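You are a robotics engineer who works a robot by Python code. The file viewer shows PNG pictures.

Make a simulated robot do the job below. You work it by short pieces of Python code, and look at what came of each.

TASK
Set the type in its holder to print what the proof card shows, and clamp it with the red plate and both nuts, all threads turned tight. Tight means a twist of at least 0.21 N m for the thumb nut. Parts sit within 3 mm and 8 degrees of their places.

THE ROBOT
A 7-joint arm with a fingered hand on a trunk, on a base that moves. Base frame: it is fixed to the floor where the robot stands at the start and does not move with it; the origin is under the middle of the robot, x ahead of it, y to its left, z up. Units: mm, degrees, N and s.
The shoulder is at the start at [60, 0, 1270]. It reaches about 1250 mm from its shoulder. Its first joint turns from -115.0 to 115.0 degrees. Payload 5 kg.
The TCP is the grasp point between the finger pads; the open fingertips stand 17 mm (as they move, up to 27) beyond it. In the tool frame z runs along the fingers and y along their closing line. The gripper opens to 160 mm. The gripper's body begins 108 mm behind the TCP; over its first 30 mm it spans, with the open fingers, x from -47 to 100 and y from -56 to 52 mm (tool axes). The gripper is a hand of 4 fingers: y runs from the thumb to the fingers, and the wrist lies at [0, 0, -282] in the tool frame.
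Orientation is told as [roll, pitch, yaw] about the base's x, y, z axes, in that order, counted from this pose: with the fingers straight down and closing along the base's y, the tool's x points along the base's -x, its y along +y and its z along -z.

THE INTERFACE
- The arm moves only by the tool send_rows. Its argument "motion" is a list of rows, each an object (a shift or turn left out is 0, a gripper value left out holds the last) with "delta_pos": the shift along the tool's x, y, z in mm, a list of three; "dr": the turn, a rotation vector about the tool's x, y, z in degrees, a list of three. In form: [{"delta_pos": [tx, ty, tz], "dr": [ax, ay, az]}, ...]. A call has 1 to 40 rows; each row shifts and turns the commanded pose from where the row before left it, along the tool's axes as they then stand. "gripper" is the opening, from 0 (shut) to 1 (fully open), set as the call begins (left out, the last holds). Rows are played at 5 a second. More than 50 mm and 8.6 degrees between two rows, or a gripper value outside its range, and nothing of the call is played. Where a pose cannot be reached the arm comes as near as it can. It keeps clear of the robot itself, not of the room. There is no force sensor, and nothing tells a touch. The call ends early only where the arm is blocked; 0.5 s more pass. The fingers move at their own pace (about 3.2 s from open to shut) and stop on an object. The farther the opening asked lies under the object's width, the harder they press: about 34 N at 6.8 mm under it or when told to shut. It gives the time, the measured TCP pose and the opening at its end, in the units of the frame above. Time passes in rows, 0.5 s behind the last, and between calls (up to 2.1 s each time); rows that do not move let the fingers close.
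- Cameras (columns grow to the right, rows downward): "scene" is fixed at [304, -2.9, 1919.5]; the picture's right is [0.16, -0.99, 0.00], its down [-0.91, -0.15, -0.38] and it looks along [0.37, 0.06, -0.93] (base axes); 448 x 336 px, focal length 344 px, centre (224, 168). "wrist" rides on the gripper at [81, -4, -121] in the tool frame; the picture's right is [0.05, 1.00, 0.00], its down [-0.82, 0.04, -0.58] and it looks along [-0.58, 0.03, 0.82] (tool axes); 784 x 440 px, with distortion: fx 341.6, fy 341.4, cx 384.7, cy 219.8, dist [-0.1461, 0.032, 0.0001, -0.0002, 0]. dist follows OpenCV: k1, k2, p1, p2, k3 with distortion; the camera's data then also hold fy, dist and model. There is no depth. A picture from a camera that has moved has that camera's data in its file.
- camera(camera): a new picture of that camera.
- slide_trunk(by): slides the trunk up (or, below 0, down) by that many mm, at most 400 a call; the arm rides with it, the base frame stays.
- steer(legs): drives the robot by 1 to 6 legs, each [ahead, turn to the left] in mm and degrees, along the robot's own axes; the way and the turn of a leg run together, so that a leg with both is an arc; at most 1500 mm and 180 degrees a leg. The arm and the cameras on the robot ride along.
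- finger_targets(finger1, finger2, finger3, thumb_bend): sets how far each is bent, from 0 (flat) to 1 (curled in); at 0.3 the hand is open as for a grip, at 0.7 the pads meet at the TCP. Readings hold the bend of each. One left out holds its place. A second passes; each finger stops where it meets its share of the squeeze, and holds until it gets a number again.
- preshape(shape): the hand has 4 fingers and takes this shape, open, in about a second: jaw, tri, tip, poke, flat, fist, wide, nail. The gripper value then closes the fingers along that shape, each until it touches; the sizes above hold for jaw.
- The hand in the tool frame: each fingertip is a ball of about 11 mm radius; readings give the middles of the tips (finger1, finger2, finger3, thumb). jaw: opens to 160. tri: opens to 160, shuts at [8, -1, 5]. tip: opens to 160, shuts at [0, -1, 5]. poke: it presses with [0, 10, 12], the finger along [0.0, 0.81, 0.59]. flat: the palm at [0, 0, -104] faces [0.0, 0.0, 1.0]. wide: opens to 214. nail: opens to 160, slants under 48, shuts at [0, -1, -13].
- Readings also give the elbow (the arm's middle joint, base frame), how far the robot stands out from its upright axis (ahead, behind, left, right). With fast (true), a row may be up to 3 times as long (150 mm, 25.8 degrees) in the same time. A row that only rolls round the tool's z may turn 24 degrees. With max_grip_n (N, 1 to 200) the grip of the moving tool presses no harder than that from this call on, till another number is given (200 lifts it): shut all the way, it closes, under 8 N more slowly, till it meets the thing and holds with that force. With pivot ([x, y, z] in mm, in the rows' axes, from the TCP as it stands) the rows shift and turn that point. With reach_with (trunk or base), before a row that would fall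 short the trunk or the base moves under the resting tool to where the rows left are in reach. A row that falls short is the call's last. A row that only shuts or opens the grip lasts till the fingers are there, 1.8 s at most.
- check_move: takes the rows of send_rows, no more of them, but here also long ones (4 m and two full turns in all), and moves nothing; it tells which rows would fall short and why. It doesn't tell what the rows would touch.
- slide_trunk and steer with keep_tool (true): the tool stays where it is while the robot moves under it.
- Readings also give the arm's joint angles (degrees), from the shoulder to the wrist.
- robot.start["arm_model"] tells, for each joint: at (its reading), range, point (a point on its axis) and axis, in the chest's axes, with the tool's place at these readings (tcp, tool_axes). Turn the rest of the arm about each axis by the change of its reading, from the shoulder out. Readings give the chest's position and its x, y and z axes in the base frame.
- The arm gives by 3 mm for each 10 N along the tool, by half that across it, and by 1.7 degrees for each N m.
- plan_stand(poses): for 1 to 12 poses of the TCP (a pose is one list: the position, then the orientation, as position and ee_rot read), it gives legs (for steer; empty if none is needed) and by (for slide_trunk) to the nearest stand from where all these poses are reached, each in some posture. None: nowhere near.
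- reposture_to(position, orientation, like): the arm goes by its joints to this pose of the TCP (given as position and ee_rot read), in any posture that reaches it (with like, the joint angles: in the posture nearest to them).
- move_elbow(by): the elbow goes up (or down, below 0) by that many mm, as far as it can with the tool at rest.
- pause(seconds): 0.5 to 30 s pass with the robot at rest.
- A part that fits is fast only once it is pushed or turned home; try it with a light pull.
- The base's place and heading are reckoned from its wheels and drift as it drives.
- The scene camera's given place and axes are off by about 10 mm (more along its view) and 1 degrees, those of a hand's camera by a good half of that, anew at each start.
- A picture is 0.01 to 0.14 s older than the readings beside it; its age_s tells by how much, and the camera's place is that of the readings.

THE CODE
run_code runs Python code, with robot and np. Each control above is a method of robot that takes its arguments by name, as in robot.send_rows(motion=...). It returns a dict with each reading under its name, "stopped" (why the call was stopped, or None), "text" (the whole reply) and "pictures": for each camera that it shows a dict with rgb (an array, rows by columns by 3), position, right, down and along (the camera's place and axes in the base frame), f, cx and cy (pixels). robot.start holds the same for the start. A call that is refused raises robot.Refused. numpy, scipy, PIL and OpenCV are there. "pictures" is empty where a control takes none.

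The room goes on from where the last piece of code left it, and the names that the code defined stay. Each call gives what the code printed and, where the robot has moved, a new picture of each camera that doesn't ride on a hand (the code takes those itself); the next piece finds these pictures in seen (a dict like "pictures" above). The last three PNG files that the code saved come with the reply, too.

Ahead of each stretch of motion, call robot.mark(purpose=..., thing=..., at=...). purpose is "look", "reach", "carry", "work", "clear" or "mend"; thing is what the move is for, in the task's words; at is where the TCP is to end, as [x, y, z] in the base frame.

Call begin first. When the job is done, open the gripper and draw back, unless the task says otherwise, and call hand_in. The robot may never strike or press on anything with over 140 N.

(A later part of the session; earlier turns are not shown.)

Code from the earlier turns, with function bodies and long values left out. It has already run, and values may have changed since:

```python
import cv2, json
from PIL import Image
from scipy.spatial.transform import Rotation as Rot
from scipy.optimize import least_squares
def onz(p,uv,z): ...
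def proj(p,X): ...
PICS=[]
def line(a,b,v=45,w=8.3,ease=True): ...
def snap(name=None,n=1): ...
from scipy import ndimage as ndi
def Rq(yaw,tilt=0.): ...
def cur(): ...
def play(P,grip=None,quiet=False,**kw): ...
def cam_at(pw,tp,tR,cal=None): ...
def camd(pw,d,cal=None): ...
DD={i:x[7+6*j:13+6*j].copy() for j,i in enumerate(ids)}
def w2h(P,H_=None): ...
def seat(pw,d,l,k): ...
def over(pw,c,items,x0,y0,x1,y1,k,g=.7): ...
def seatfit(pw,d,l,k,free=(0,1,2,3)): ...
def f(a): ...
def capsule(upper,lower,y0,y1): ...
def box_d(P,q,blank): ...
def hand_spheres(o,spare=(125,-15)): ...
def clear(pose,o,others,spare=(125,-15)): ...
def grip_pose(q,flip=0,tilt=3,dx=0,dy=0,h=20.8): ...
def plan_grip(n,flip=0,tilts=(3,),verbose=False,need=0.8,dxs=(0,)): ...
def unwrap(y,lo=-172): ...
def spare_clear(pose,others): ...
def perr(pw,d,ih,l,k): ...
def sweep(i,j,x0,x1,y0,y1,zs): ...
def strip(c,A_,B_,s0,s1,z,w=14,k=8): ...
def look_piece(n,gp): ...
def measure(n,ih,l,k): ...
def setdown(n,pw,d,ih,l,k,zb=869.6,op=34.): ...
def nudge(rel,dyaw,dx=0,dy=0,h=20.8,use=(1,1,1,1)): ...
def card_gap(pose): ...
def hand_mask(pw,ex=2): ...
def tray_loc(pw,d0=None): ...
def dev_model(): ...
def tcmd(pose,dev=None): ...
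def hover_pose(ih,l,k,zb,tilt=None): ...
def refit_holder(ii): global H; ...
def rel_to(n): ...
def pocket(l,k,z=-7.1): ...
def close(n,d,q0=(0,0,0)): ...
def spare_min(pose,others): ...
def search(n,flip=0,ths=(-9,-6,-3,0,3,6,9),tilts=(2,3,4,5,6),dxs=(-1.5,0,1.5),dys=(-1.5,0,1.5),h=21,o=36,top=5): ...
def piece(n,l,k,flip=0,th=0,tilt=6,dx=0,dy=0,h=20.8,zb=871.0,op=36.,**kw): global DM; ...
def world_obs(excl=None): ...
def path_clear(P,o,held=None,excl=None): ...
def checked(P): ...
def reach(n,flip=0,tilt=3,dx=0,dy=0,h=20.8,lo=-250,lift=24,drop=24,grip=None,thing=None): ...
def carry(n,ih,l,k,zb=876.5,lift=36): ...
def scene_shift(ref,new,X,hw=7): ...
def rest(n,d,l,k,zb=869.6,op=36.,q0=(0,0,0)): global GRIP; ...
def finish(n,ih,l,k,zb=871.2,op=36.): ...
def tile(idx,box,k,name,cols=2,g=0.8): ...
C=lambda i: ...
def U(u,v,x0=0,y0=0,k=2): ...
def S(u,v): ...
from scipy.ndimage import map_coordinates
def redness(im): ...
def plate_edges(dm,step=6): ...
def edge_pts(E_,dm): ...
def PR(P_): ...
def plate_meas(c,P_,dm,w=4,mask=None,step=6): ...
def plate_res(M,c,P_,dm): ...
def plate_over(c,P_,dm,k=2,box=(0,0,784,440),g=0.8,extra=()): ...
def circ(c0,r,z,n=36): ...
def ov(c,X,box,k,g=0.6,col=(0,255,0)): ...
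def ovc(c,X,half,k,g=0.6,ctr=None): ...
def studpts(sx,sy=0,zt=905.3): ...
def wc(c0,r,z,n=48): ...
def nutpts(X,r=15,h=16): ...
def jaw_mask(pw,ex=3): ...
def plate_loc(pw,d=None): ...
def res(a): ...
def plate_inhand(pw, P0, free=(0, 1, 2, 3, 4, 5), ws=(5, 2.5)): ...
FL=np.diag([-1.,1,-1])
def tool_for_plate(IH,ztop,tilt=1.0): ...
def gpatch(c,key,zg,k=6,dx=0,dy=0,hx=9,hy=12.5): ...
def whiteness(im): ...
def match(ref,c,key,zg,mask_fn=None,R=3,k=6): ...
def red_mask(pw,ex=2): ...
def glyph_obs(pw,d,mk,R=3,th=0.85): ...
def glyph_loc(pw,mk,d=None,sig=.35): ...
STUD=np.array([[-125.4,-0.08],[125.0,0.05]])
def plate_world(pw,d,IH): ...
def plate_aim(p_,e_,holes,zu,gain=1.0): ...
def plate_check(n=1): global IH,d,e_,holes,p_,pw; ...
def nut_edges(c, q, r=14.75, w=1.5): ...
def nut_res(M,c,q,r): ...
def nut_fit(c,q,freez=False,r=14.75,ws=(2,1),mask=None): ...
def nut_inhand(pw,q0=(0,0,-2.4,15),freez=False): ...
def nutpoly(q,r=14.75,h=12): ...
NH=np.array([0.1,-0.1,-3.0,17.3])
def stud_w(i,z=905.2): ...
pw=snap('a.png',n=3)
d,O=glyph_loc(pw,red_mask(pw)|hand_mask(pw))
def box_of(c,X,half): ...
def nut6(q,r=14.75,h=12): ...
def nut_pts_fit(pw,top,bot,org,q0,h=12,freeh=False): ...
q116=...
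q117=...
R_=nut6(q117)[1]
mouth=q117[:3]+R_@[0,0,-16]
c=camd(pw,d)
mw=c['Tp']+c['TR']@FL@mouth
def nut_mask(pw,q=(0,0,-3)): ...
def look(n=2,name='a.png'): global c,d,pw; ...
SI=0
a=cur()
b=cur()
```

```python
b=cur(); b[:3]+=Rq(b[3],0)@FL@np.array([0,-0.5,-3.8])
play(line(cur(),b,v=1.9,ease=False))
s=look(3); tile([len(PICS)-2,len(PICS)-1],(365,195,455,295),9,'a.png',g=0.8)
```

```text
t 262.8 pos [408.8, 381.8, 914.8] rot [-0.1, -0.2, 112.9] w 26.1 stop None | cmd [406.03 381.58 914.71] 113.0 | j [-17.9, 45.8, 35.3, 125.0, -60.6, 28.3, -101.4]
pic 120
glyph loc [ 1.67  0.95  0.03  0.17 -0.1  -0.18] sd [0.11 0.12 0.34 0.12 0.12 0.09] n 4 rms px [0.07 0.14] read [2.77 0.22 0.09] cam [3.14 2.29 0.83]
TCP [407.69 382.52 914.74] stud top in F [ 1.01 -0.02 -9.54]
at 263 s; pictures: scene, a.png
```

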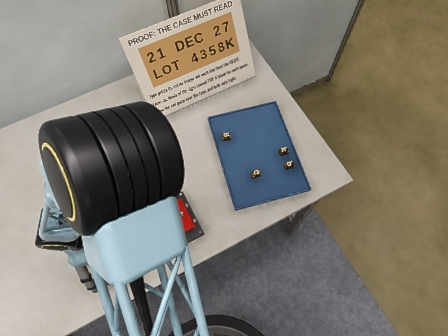

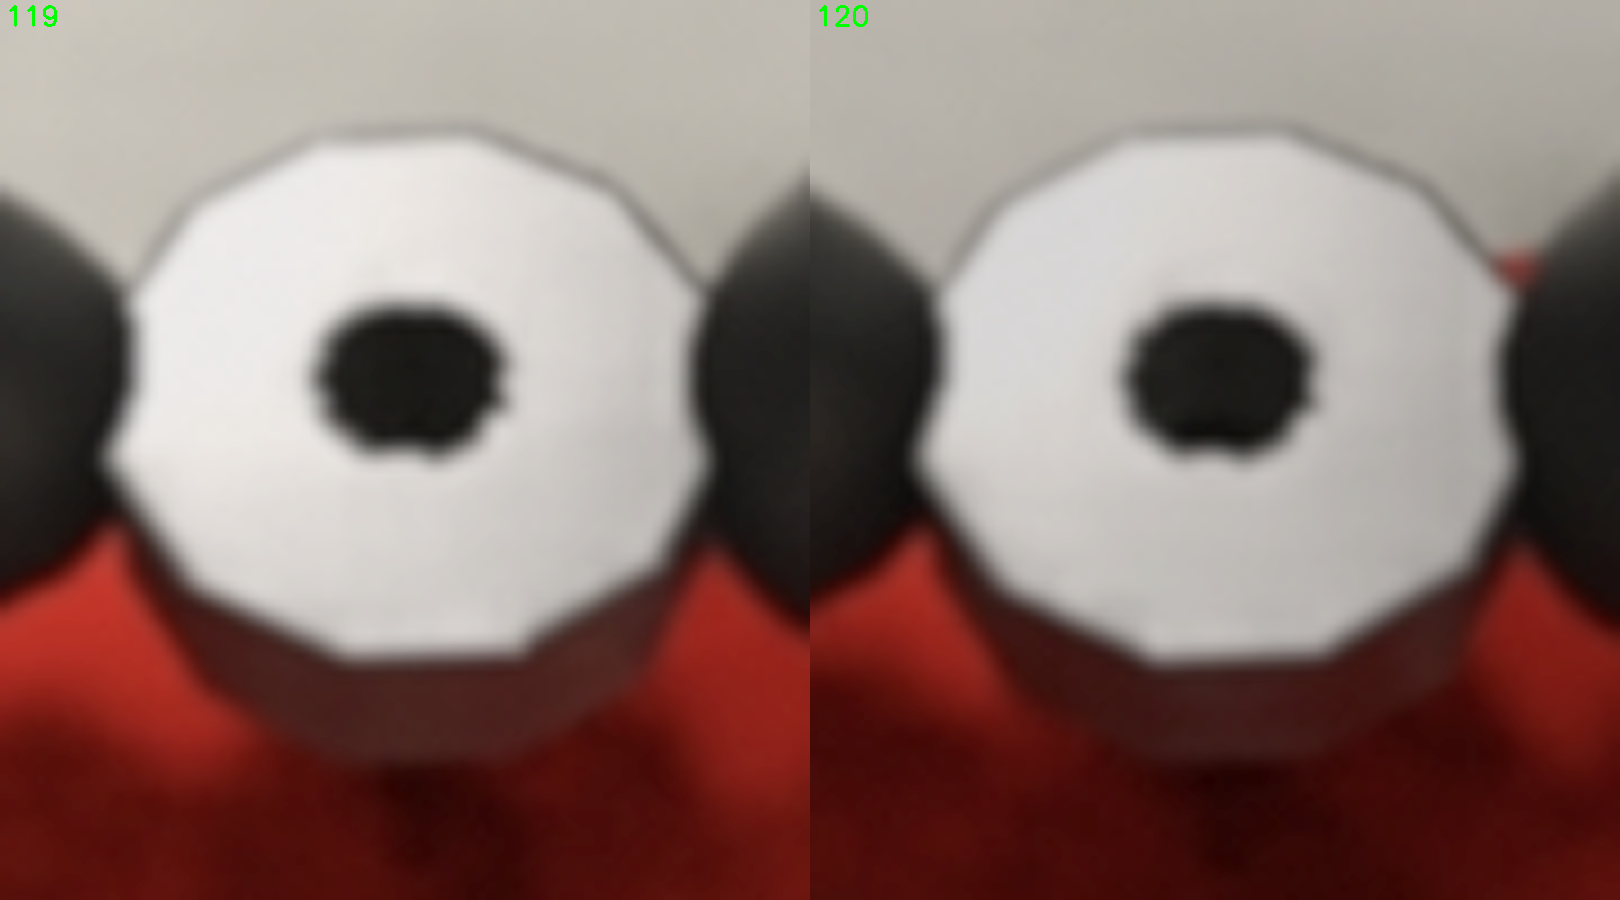

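```python
b=cur(); b[:3]+=Rq(b[3],0)@FL@np.array([0.2,0,-3.6])
play(line(cur(),b,v=1.9,ease=False))
s=look(3); tile([len(PICS)-2,len(PICS)-1],(365,195,455,295),9,'a.png',g=0.8)
```

```text
t 263.7 pos [406.9, 382.1, 911.0] rot [-0.1, -0.2, 112.9] w 26.1 stop None | cmd [405.95 381.76 911.11] 113.0 | j [-18.4, 46.2, 34.7, 124.9, -61.2, 27.9, -100.8]
pic 121
glyph loc [ 1.07  0.89 -1.53  0.16 -0.01 -0.24] sd [0.11 0.12 0.35 0.12 0.12 0.09] n 4 rms px [0.12 0.12] read [ 0.95  0.34 -0.11] cam [ 1.63  3.45 -1.12]
TCP [407.02 382.65 909.57] stud top in F [ 0.64 -0.62 -4.37]
at 264 s; pictures: scene, a.png
```

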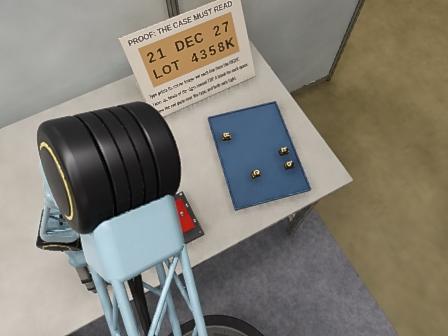

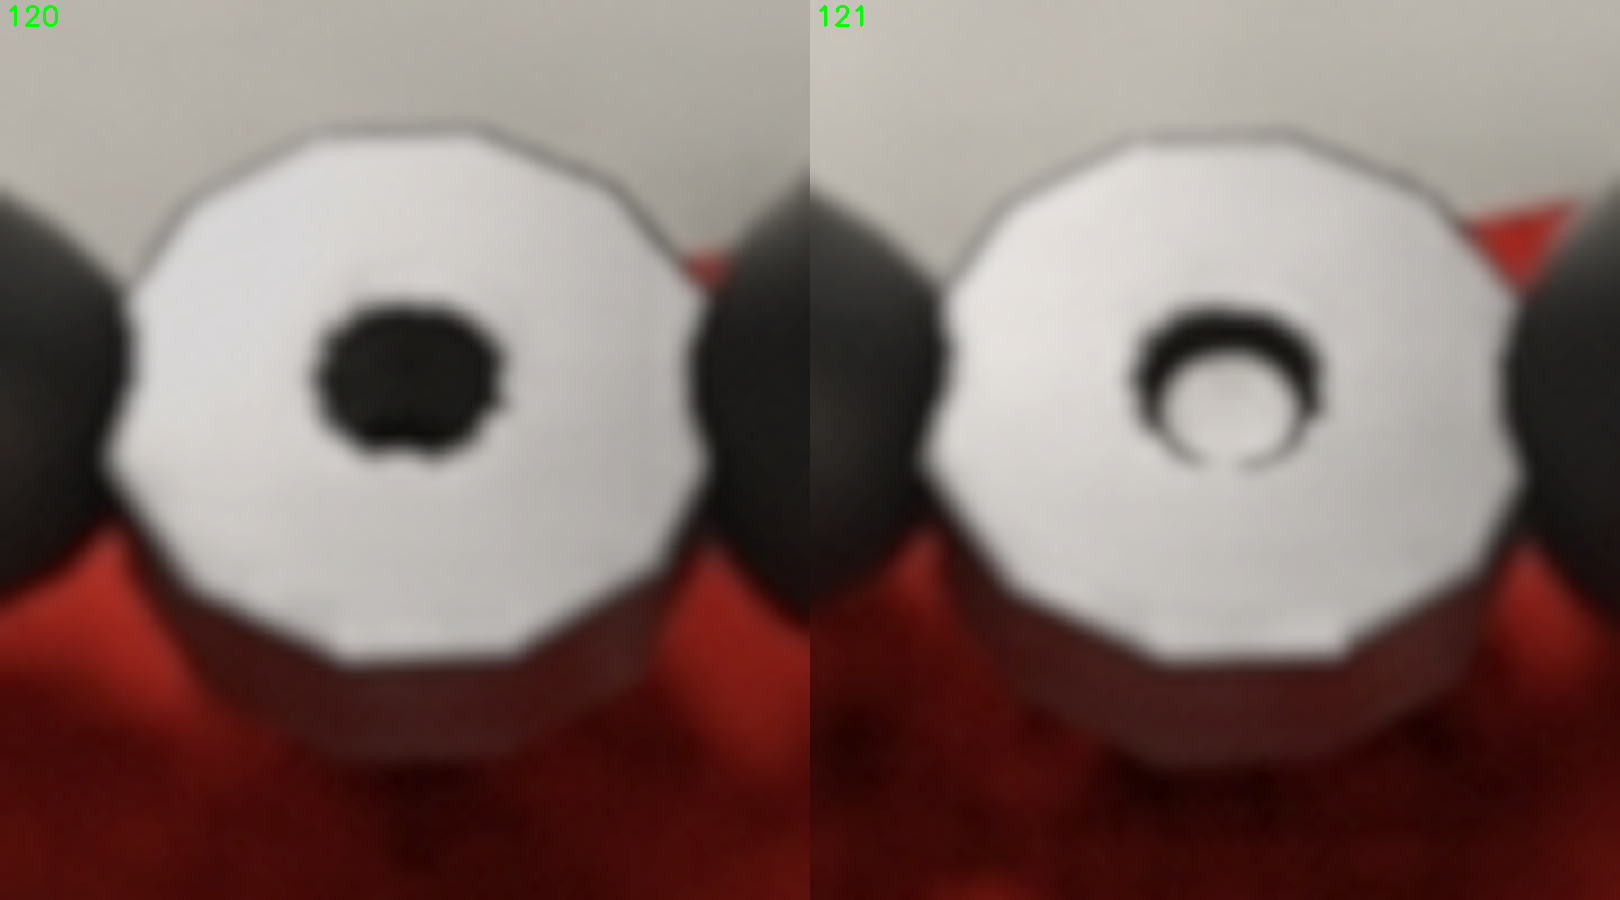

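```python
b=cur(); b[:3]+=Rq(b[3],0)@FL@np.array([0.2,-0.2,-2.6])
play(line(cur(),b,v=1.4,ease=False))
s=look(3); tile([len(PICS)-2,len(PICS)-1],(365,195,455,295),9,'a.png',g=0.8)
```

```text
t 264.1 pos [406.3, 383.9, 910.2] rot [-0.1, -0.2, 112.9] w 26.1 stop None | cmd [406.06 382.02 908.51] 113.0 | j [-18.4, 46.3, 34.6, 124.9, -61.2, 27.9, -100.7]
pic 122
glyph loc [ 0.99  0.88  0.43  0.02 -0.03 -0.26] sd [0.11 0.11 0.34 0.12 0.11 0.1 ] n 4 rms px [0.1  0.14] read [0.24 1.88 1.69] cam [2.02 0.7  1.08]
TCP [407.04 382.91 908.94] stud top in F [ 0.43 -0.5  -3.74]
at 264 s; pictures: scene, a.png
```

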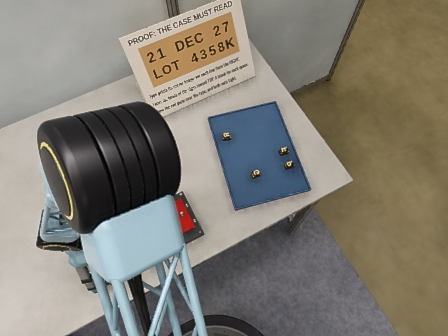

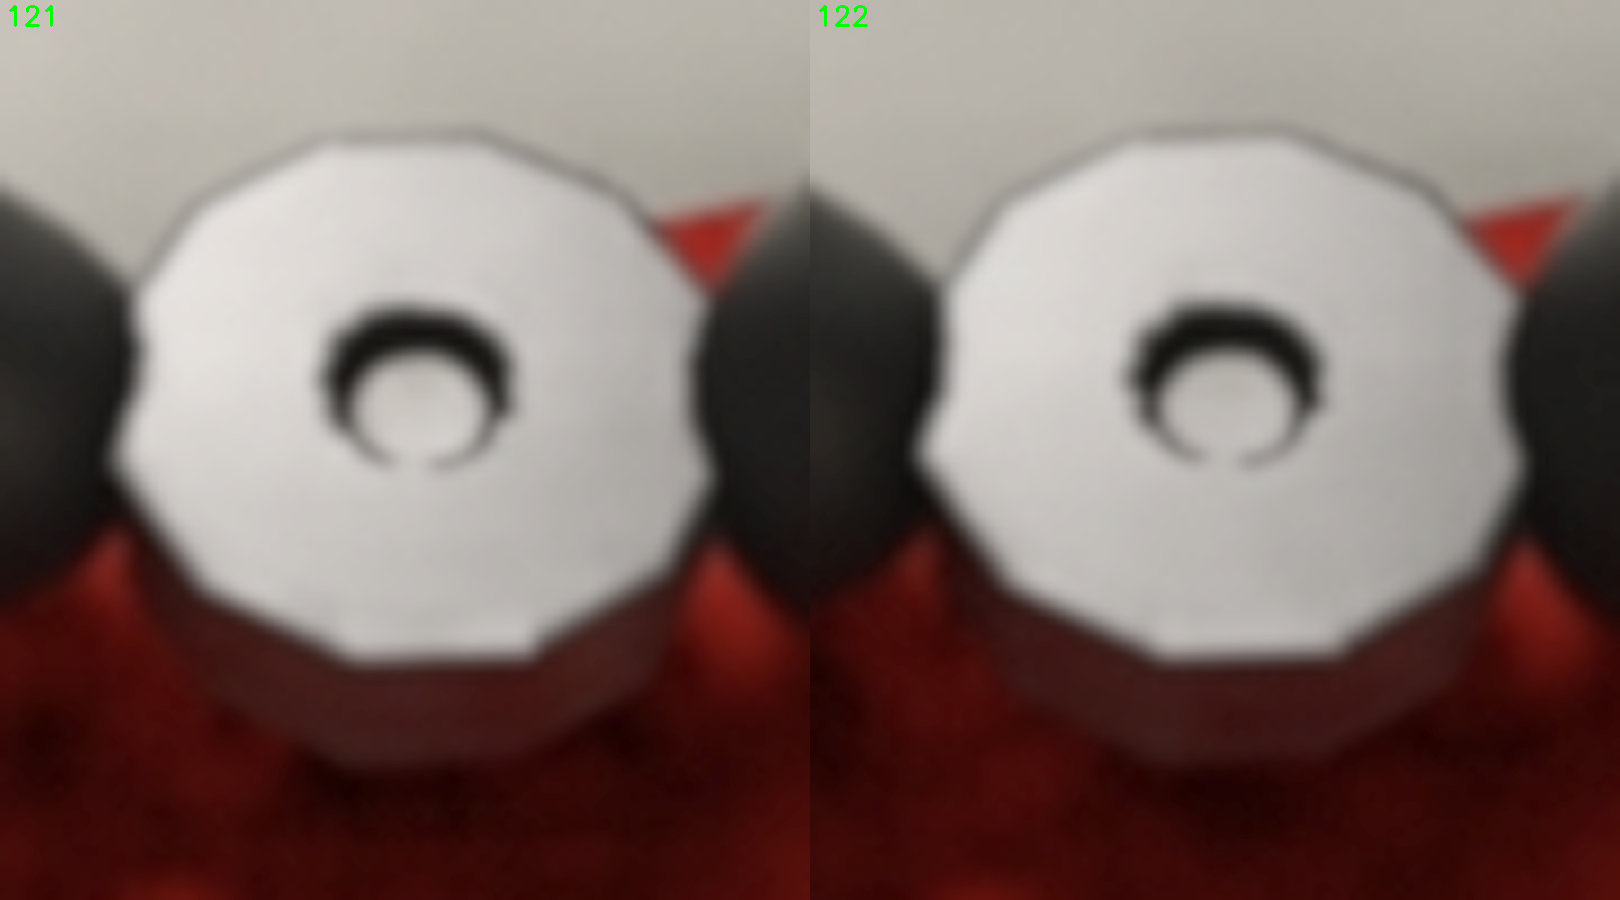

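```python
def roll_path(a,b,w=22):
    n=int(np.ceil(abs(b[3]-a[3])/w))+1; wts=np.ones(n); wts[0]=wts[-1]=0.5
    return [a+(b-a)*t for t in np.cumsum(wts)/wts.sum()]
a=cur(); b=a.copy(); b[3]-=300; b[2]-=0.8
P=roll_path(a,b); checked(P)
robot.mark(purpose='work',thing='thumb nut',at=[float(v) for v in stud_w(0,905.5)])
try:
    r=play(P); print(r['fingertips'])
    s=look(3); tile([len(PICS)-2,len(PICS)-1],(365,195,455,295),9,'a.png',g=0.8)
    Image.fromarray(pw['rgb'][::-1,::-1]).resize((1568,880),Image.BICUBIC).save('b.png')
except robot.Refused as e: print('refused',e)
```

```text
t 267.5 pos [407.3, 381.4, 908.4] rot [-0.1, 0.2, 172.4] w 25.5 stop None | cmd [406.06 382.02 907.71] -187.0 | j [-68.8, 43.1, -24.6, 124.9, 49.8, 21.9, 100.4]
[[30.8, 96.8, 5.4], [0.4, 20.9, 5.9], [-30.1, 94.7, 4.1], [-0.5, -24.6, 3.2]]
pic 123
glyph loc [ 1.74  0.78 -0.08  0.2   0.01 -0.56] sd [0.13 0.11 0.29 0.11 0.11 0.09] n 7 rms px [0.17 0.15] read [ 1.24 -0.62  0.69] cam [1.7  1.82 1.85]
TCP [407.8  382.8  907.63] stud top in F [ 0.55 -0.61 -2.43]
at 267 s; pictures: scene, a.png, b.png
```

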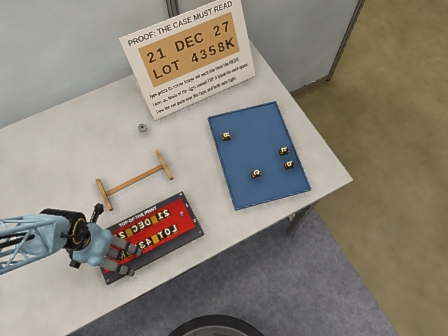

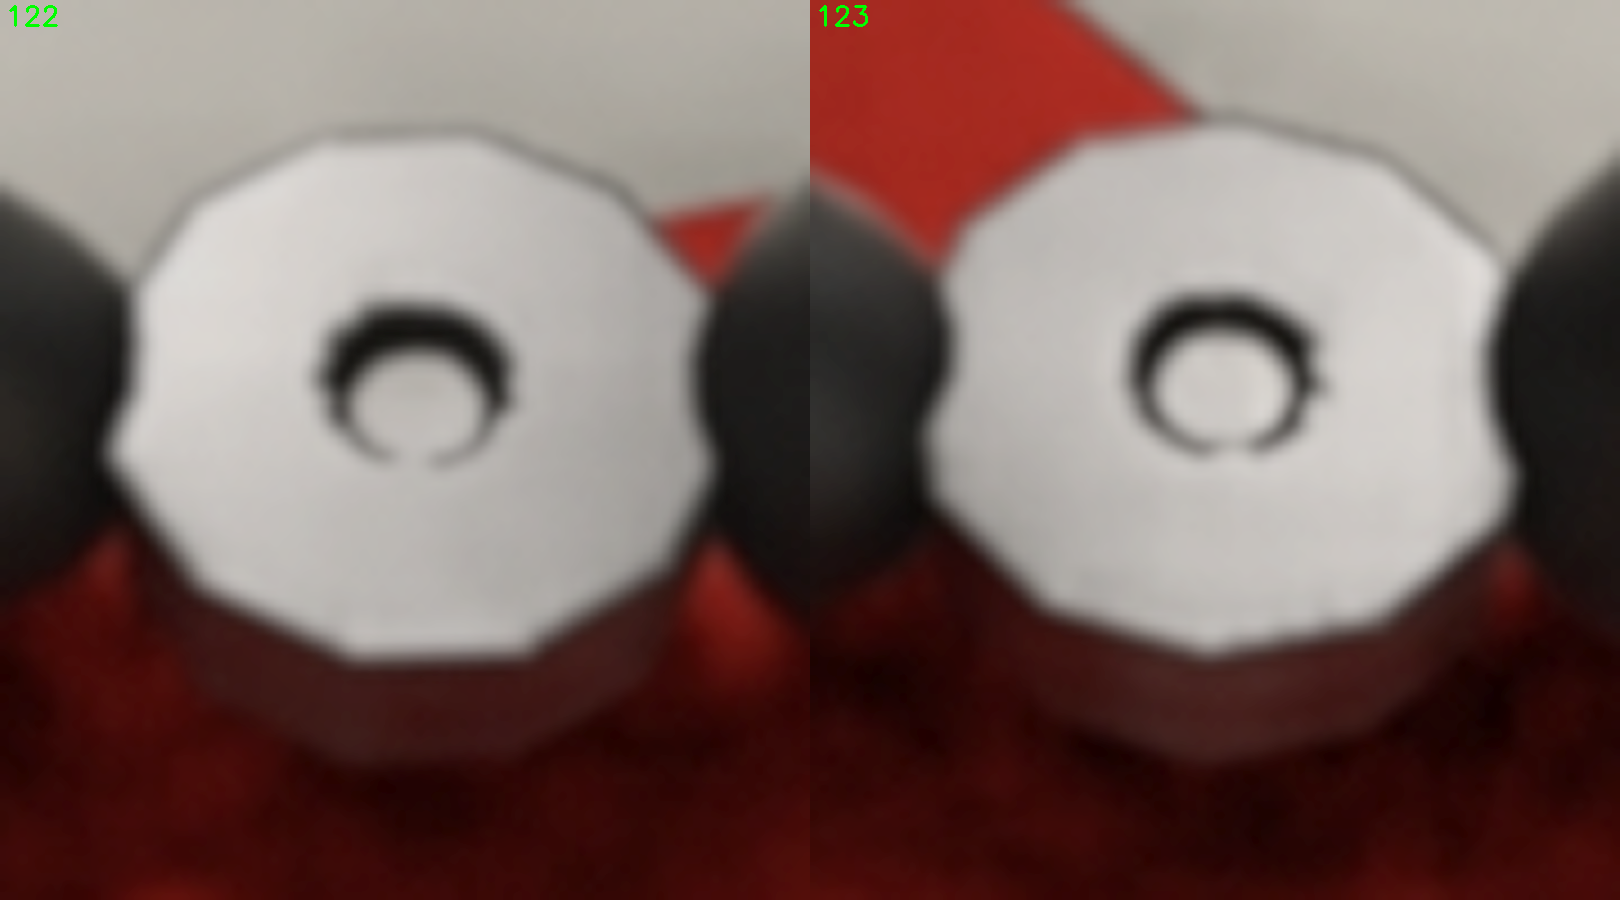

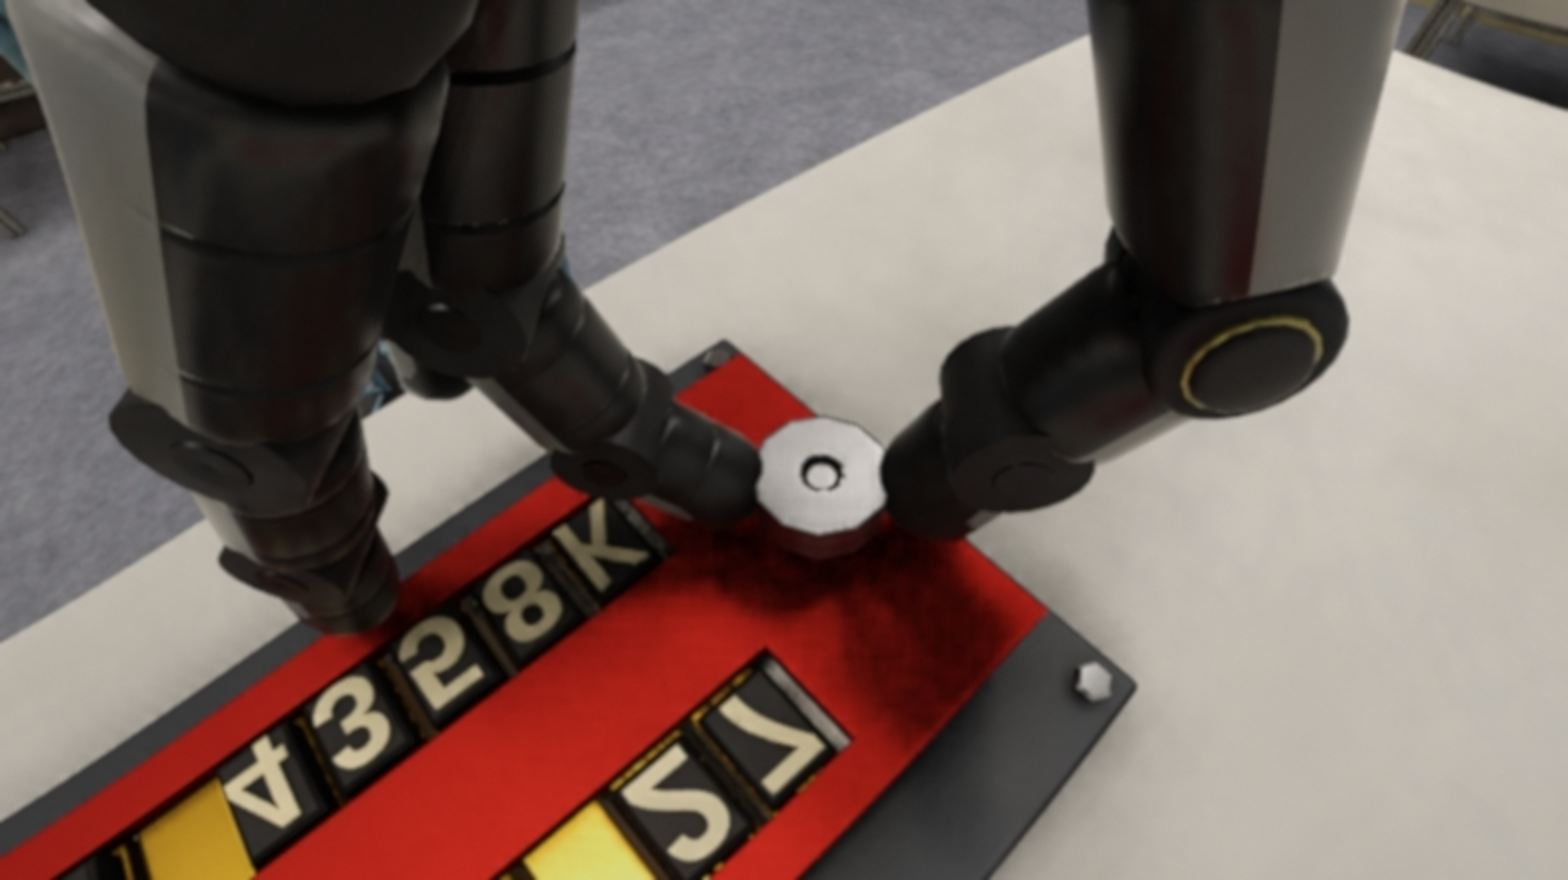

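```python
def nut_fit2(pw,q0,r=14.55,ws=(1.6,.9),scan=True):
    # top face in frame F; z stays fixed, centre and phase are fitted
    c=cam_at(pw,np.zeros(3),FL); g=cv2.GaussianBlur(pw['rgb'].astype(np.float32).mean(2),(0,0),0.6); mk=hand_mask(pw,-1); best=None
    for ph in (np.arange(0,30,7.5) if scan else [q0[3]]):
        q=np.r_[q0[:3],ph]
        for w in ws:
            ts=np.arange(-w-.8,w+.81,.05); M=[]
            for j in range(12):
                a=np.radians(q[3]+15+30*j); n_=np.array([np.cos(a),np.sin(a),0]); t_=np.array([-n_[1],n_[0],0])
                for s_ in(-2.4,-.8,.8,2.4):
                    P0=q[:3]+n_*r*np.cos(np.radians(15))+t_*s_
                    uv=np.stack([proj(c,P0+ts[:,None]*n_+k*t_) for k in(-.4,0,.4)]); v=map_coordinates(g,[uv[...,1],uv[...,0]],order=1).mean(0)
                    sc_=-ndi.gaussian_filter1d(v,4,order=1)*20; k=16+np.argmax(sc_[16:-16])
                    if sc_[k]>8 and k not in(16,len(ts)-17) and not mk[int(round(uv[1,k,1])),int(round(uv[1,k,0]))]: M.append([j,s_,0,*uv[1,k],sc_[k]])
            M=np.array(M)
            if len(M)<8: break
            sol=least_squares(lambda a:nut_res(M,c,np.r_[a[:2],q[2],a[2]],a[3])/.1,np.r_[q[:2],q[3],r],loss='cauchy'); q=np.r_[sol.x[:2],q[2],sol.x[2]]
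        else:
            sc=sol.cost/len(M)+20/len(M)
            if best is None or sc<best[0]: best=(sc,q,sol.x[3],len(M))
    q=best[1]; q[3]%=30; return q,round(best[2],2),best[3],round(best[0],2)
def nut_state(pw,d,s,zt):
    c=camd(pw,d); q,r_,n,sc=nut_fit2(pw,[s[0],s[1],zt-c['Tp'][2]]); yaw=pw['cmd'][3]+d[5]
    print('nut in F',q,'r',r_,n,sc,'world phase',round((q[3]+yaw)%30,1),'hand yaw',round(yaw,2)); return q,(q[3]+yaw)%30
for i,zt in((122,907.2),(123,906.2)):
    nut_state(PICS[i],DD[i],(0.4,-.5),zt)
q,ph=nut_state(pw,d,s,906.2)
y0=(ph-15)%30+120; y0+=30*(y0<128); print('regrip yaw',y0)
a=cur(); b=a.copy(); b[3]=y0; b[1]=382.3; b[2]=908.0
P=[a]+roll_path(a,b,23.5); checked(P)
play(P,grip=40/160)
s=look(2); q,ph=nut_state(pw,d,s,906.2); tile([len(PICS)-2,len(PICS)-1],(365,195,455,295),9,'a.png',g=0.8)
```

```text
nut in F [-0.6  -0.58 -1.74 20.9 ] r 14.5 41 0.8 world phase 13.6 hand yaw 112.74
nut in F [-0.21 -0.25 -1.43 29.08] r 14.59 36 0.86 world phase 21.5 hand yaw -187.56
nut in F [-0.2  -0.24 -1.43 29.33] r 14.6 35 0.83 world phase 21.8 hand yaw -187.56
regrip yaw 156.77073172982077
t 272.2 pos [408.0, 382.9, 908.1] rot [0.2, 0.1, 156.9] w 39.8 stop None | cmd [406.06 382.3  908.  ] 156.77 | j [-12.0, 50.5, 42.7, 124.5, -68.6, 34.5, -139.8]
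pic 124
glyph loc [ 2.18  0.84 -0.62 -0.15  0.07  0.17] sd [0.12 0.1  0.28 0.12 0.11 0.09] n 6 rms px [0.18 0.17] read [1.94 0.6  0.1 ] cam [ 2.94  2.34 -0.1 ]
TCP [408.23 383.14 907.38] stud top in F [ 0.96  0.02 -2.18]
nut in F [ 0.12  0.17 -1.18 14.31] r 14.53 48 0.63 world phase 21.3 hand yaw 156.94
at 272 s; pictures: scene, a.png
```

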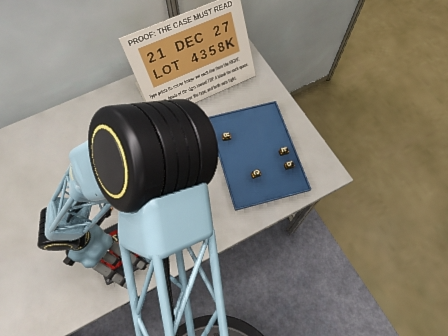

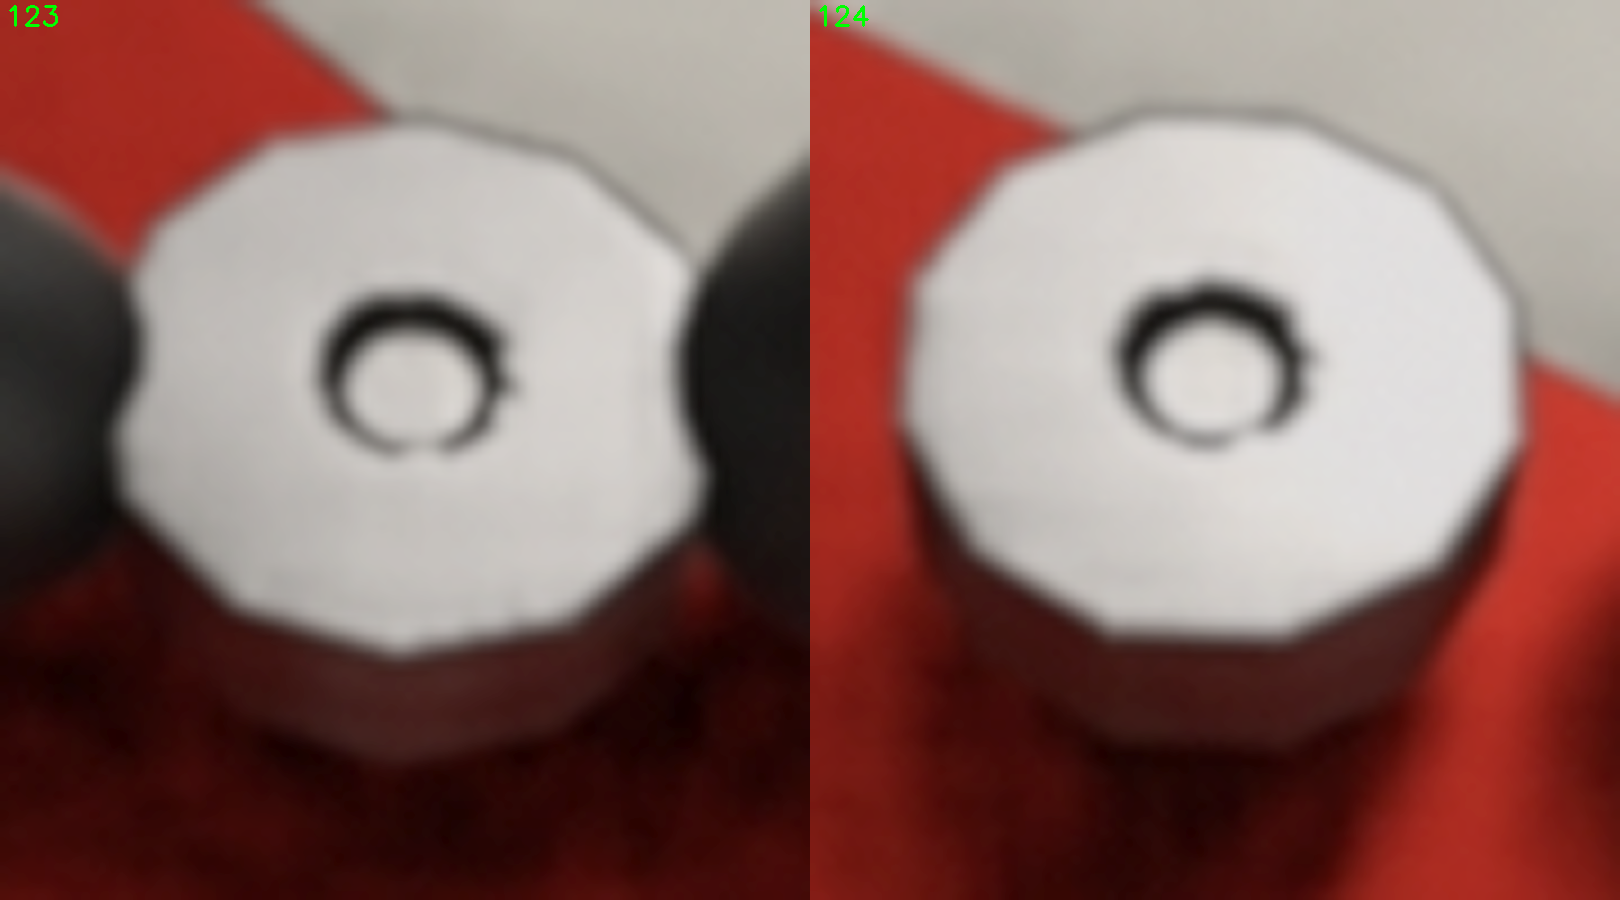

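```python
def stroke(deg,dz,F=16,w=23.5,dxy=(0,0)):
    r=play([cur()],grip=0.08,max_grip_n=F)
    a=cur(); b=a.copy(); b[3]-=deg; b[2]-=dz; b[:2]+=dxy
    P=roll_path(a,b,w); checked(P); r=play(P); print(r['fingertips'])
stroke(360,1.25)
s=look(2); q,ph=nut_state(pw,d,s,905.0); tile([len(PICS)-2,len(PICS)-1],(365,195,455,295),9,'a.png',g=0.8)
```

```text
t 273.6 pos [408.7, 383.9, 908.1] rot [0.3, 0.0, 156.6] w 24.2 stop None | cmd [406.06 382.3  908.  ] 156.77 | j [-12.1, 50.5, 42.6, 124.5, -68.5, 34.4, -139.5]
t 277.5 pos [407.1, 383.9, 906.9] rot [-0.1, -0.1, 156.6] w 24.2 stop None | cmd [406.06 382.3  906.75] -203.23 | j [-71.0, 44.2, -27.2, 124.6, 53.3, 23.6, 113.3]
[[29.8, 99.7, 2.7], [-0.1, 20.2, 6.1], [-29.5, 101.6, 2.8], [-0.6, -24.1, 2.8]]
pic 125
glyph loc [ 1.8   1.24 -1.33  0.11  0.15 -0.22] sd [0.12 0.1  0.28 0.11 0.11 0.09] n 6 rms px [0.23 0.14] read [1.04 1.6  0.15] cam [ 2.06  1.57 -1.6 ]
TCP [407.86 383.54 905.42] stud top in F [ 0.46  0.25 -0.22]
nut in F [-0.45  0.45 -0.42 13.38] r 14.52 34 0.8 world phase 19.9 hand yaw -203.45
at 278 s; pictures: scene, a.png
```

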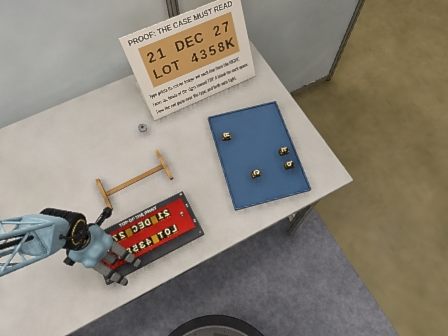

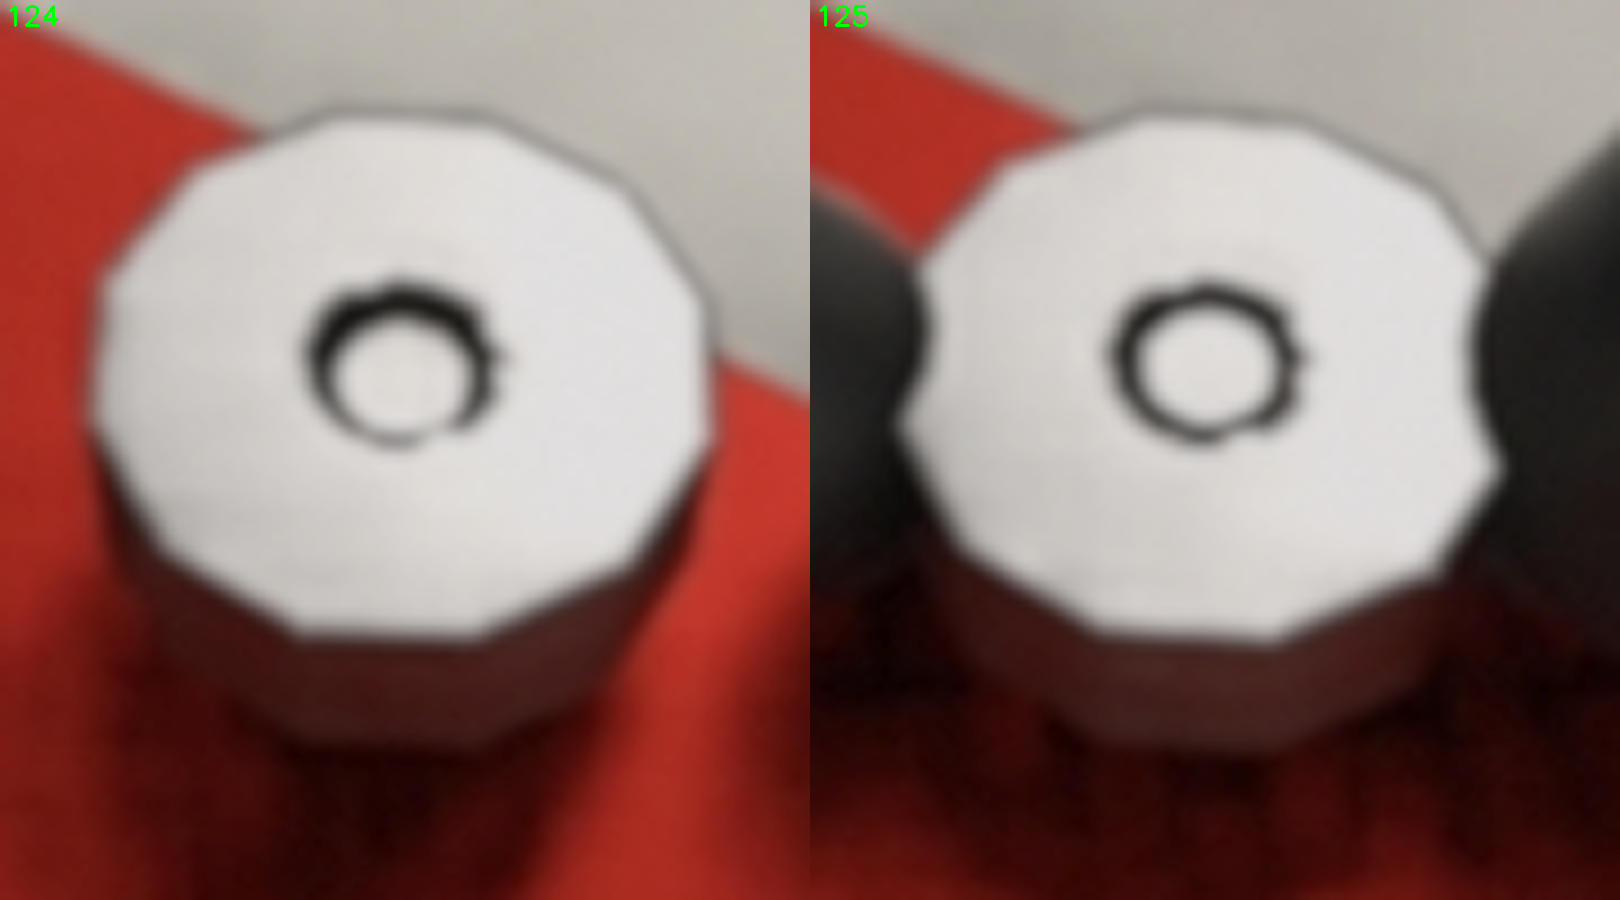

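```python
def rewind(ph,z,lo=128,dxy=(0,0)):
    y0=lo+(ph-15-lo)%30; a=cur(); b=a.copy(); b[3]=y0; b[2]=z; b[:2]+=dxy
    a1=a.copy(); a1[2]=max(a[2],min(z,a[2]+0.5))
    P=[a1]+roll_path(a1,b,23.5); checked(P); play(P,grip=40/160)
rewind(ph,907.3,lo=130,dxy=(-0.2,0))
s=look(2); q,ph=nut_state(pw,d,s,905.1)
stroke(360,1.25,F=13)
s=look(2); q,ph=nut_state(pw,d,s,903.9); tile([len(PICS)-2,len(PICS)-1],(365,195,455,295),9,'a.png',g=0.8)
```

```text
t 282.7 pos [408.7, 383.6, 906.9] rot [0.0, 0.2, 154.9] w 41.1 stop None | cmd [405.86 382.3  907.3 ] 154.93 | j [-12.3, 50.6, 42.4, 124.6, -69.3, 34.0, -137.0]
pic 126
glyph loc [ 2.08  1.73 -1.92  0.12 -0.09  0.02] sd [0.13 0.09 0.31 0.12 0.12 0.08] n 5 rms px [0.12 0.13] read [ 2.84  1.3  -0.4 ] cam [ 2.31  3.36 -0.6 ]
TCP [407.93 384.03 905.38] stud top in F [ 0.31  0.74 -0.18]
nut in F [-0.62  0.88 -0.28 15.25] r 14.51 48 0.65 world phase 20.2 hand yaw 154.95
t 284.0 pos [407.7, 383.2, 906.6] rot [0.0, 0.2, 154.5] w 26.0 stop None | cmd [405.86 382.3  907.3 ] 154.93 | j [-12.3, 50.6, 42.3, 124.6, -69.4, 33.9, -136.7]
t 288.0 pos [407.6, 383.3, 906.2] rot [-0.1, -0.1, 154.8] w 24.6 stop None | cmd [405.86 382.3  906.05] -205.07 | j [-70.9, 44.3, -27.1, 124.6, 53.8, 23.4, 114.6]
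[[30.1, 94.2, 5.7], [0.5, 22.1, 5.7], [-29.9, 93.4, 5.1], [0.2, -24.4, 2.8]]
pic 127
glyph loc [ 1.93  1.31 -1.65  0.27  0.08 -0.16] sd [0.11 0.09 0.3  0.12 0.11 0.08] n 5 rms px [0.19 0.09] read [1.74 1.   0.15] cam [ 1.9   2.26 -1.7 ]
TCP [407.79 383.61 904.4 ] stud top in F [0.36 0.3  0.8 ]
nut in F [-0.64  0.47 -0.5  14.44] r 14.5 37 0.74 world phase 19.2 hand yaw -205.23
at 288 s; pictures: scene, a.png
```

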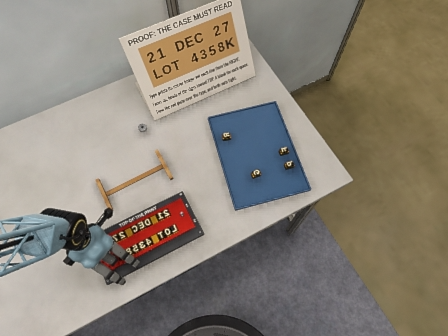

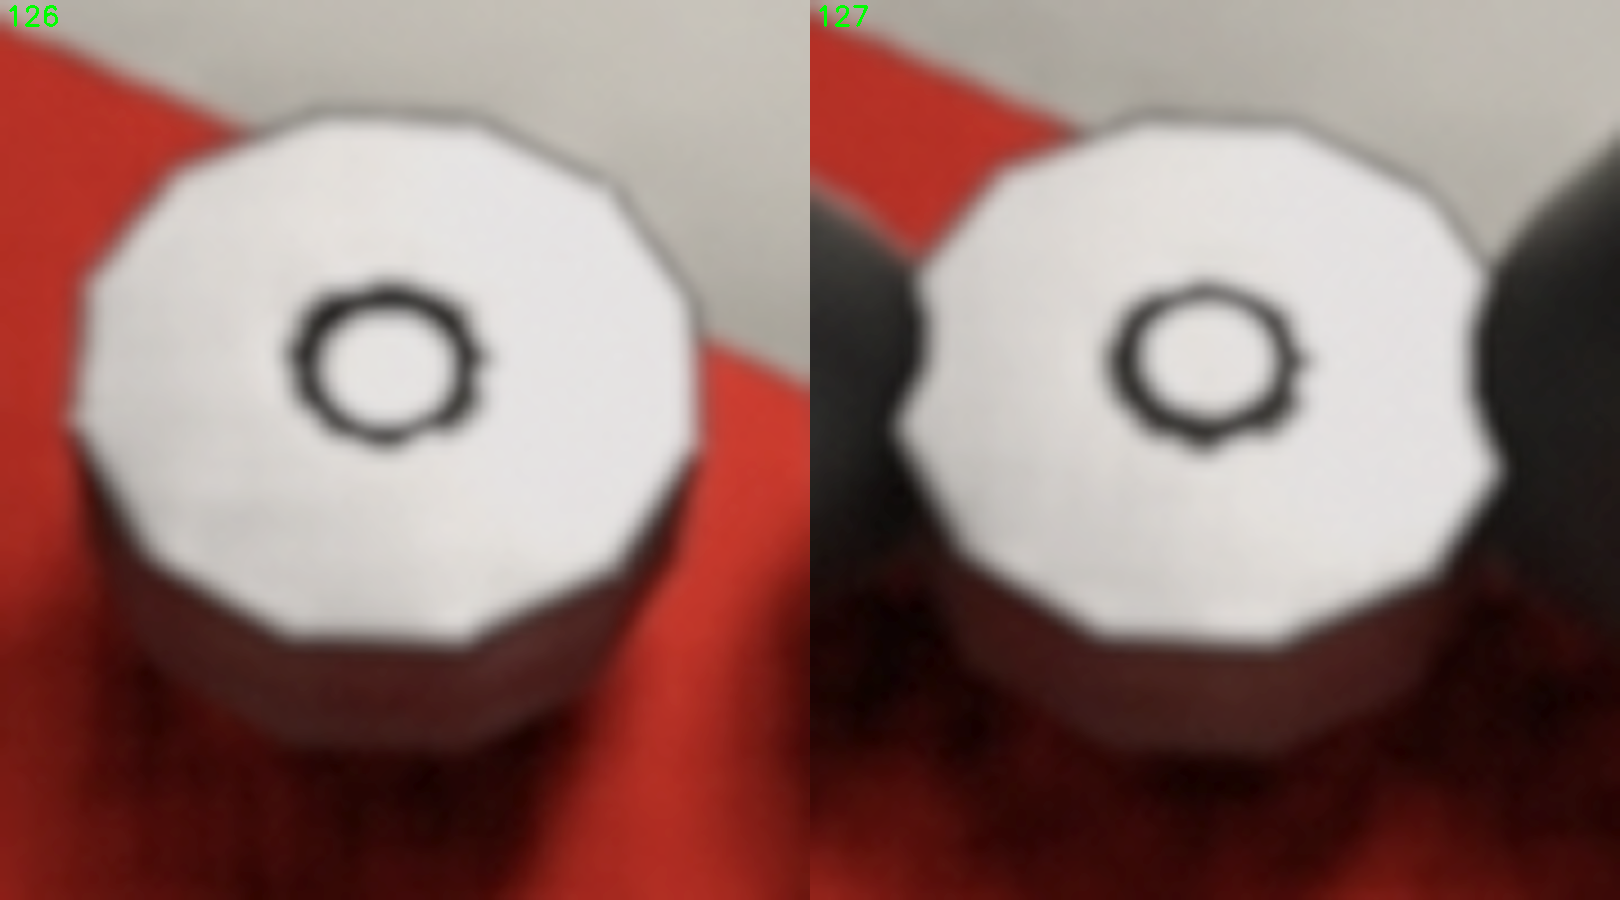

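```python
rewind(ph,907.7,lo=130,dxy=(-0.1,-0.2))
s=look(2); q,ph=nut_state(pw,d,s,903.9)
stroke(360,0.6,F=13)
s=look(2); q,ph=nut_state(pw,d,s,902.9); tile([len(PICS)-2,len(PICS)-1],(365,195,455,295),9,'a.png',g=0.8)
```

```text
t 293.1 pos [408.0, 383.5, 906.9] rot [0.1, 0.2, 154.3] w 41.3 stop None | cmd [405.76 382.1  907.7 ] 154.21 | j [-12.1, 50.5, 42.6, 124.7, -69.3, 34.2, -136.5]
pic 128
glyph loc [ 2.25  1.14 -1.42  0.01 -0.03  0.12] sd [0.12 0.09 0.29 0.11 0.11 0.08] n 5 rms px [0.12 0.11] read [ 2.24  1.4  -0.8 ] cam [ 2.49  3.03 -1.56]
TCP [408.   383.24 906.28] stud top in F [ 0.71  0.06 -1.08]
nut in F [-0.36  0.14 -2.38 14.09] r 14.48 48 0.65 world phase 18.4 hand yaw 154.34
t 294.4 pos [407.9, 382.2, 905.6] rot [0.0, 0.3, 154.0] w 26.1 stop None | cmd [405.76 382.1  907.7 ] 154.21 | j [-12.1, 50.5, 42.5, 124.7, -69.3, 34.1, -136.3]
t 298.3 pos [407.7, 382.7, 905.3] rot [0.3, -0.1, 153.7] w 26.0 stop None | cmd [405.76 382.1  907.1 ] -205.79 | j [-71.2, 44.3, -27.4, 124.4, 52.9, 23.8, 116.8]
[[30.1, 95.9, 4.2], [0.8, 21.1, 6.0], [-30.2, 95.0, 4.1], [-0.6, -24.2, 3.5]]
pic 129
glyph loc [ 2.12  1.34 -1.82 -0.09  0.16 -0.63] sd [0.13 0.09 0.29 0.12 0.11 0.1 ] n 5 rms px [0.11 0.16] read [ 1.94  0.6  -1.8 ] cam [ 2.45  2.52 -1.37]
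TCP [407.87 383.44 905.28] stud top in F [ 0.5   0.19 -0.09]
nut in F [-0.72  0.31 -2.38 13.46] r 14.46 36 0.79 world phase 17.0 hand yaw -206.42
at 298 s; pictures: scene, a.png
```

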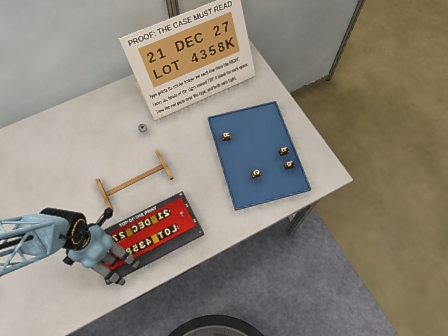

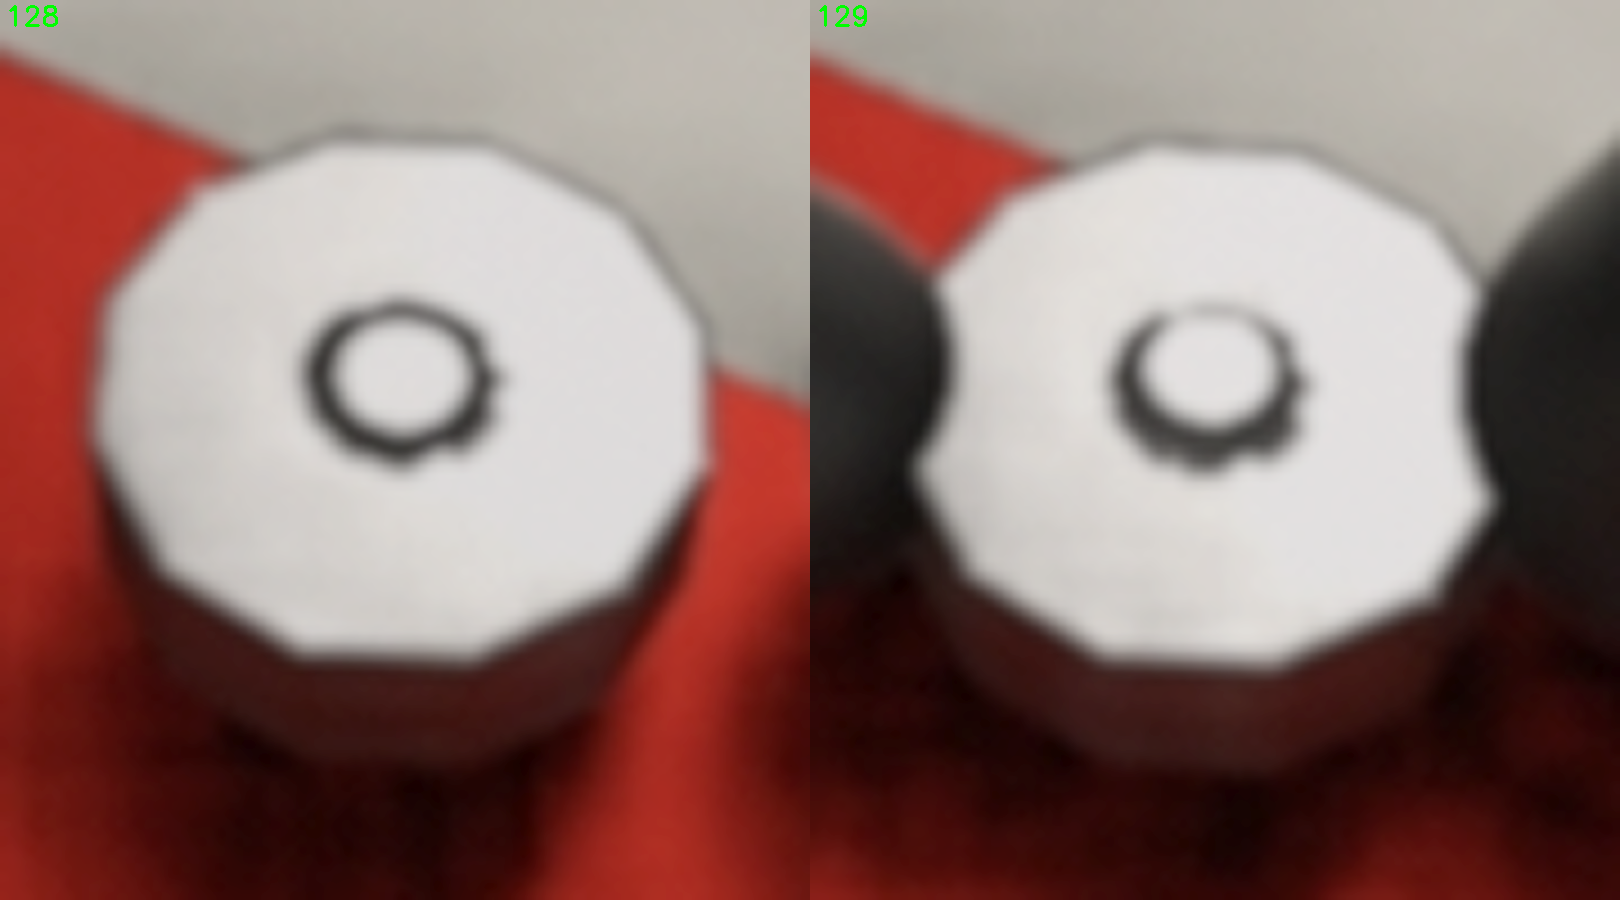

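```python
rewind(ph,906.4,lo=130,dxy=(0,0))
s=look(2); q,ph=nut_state(pw,d,s,902.9)
stroke(240,0.6,F=13,w=20)
s=look(2); q,ph=nut_state(pw,d,s,902.3); tile([len(PICS)-2,len(PICS)-1],(365,195,455,295),9,'a.png',g=0.8)
Image.fromarray(pw['rgb'][::-1,::-1]).resize((1568,880),Image.BICUBIC).save('b.png')
```

```text
t 303.3 pos [407.3, 383.8, 905.9] rot [-0.2, 0.3, 152.3] w 40.3 stop None | cmd [405.76 382.1  906.4 ] 152.04 | j [-12.4, 50.5, 42.3, 124.7, -69.6, 34.0, -134.1]
pic 130
glyph loc [ 1.93  1.95 -0.77 -0.   -0.31  0.3 ] sd [0.12 0.09 0.29 0.12 0.12 0.08] n 5 rms px [0.1  0.13] read [ 1.54  1.7  -0.5 ] cam [2.37 2.79 0.44]
TCP [407.69 384.05 905.63] stud top in F [ 0.05  0.66 -0.43]
nut in F [-1.18  0.77 -2.73 14.32] r 14.44 48 0.68 world phase 16.7 hand yaw 152.35
t 305.3 pos [407.1, 383.3, 906.0] rot [-0.1, 0.3, 152.0] w 22.3 stop None | cmd [405.76 382.1  906.4 ] 152.04 | j [-12.5, 50.3, 42.2, 124.8, -69.6, 33.8, -133.8]
t 308.4 pos [408.0, 382.8, 905.7] rot [0.1, -0.1, -88.3] w 22.0 stop None | cmd [405.76 382.1  905.8 ] -87.96 | j [-50.5, 40.5, -3.1, 124.7, 7.6, 15.0, 39.1]
[[29.5, 95.0, 4.7], [-0.2, 21.5, 6.0], [-30.4, 93.8, 4.0], [-0.3, -23.4, 4.3]]
pic 131
glyph loc [ 1.31  1.4  -0.46 -0.04 -0.05 -0.39] sd [0.19 0.47 0.46 0.11 0.11 0.1 ] n 5 rms px [0.1  0.08] read [ 2.24  0.7  -0.1 ] cam [1.58 1.3  0.9 ]
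TCP [407.06 383.5  905.34] stud top in F [ 0.02  0.28 -0.14]
nut in F [-0.78  0.61 -3.04 15.09] r 14.55 35 0.84 world phase 16.7 hand yaw -88.35
at 308 s; pictures: scene, a.png, b.png
```

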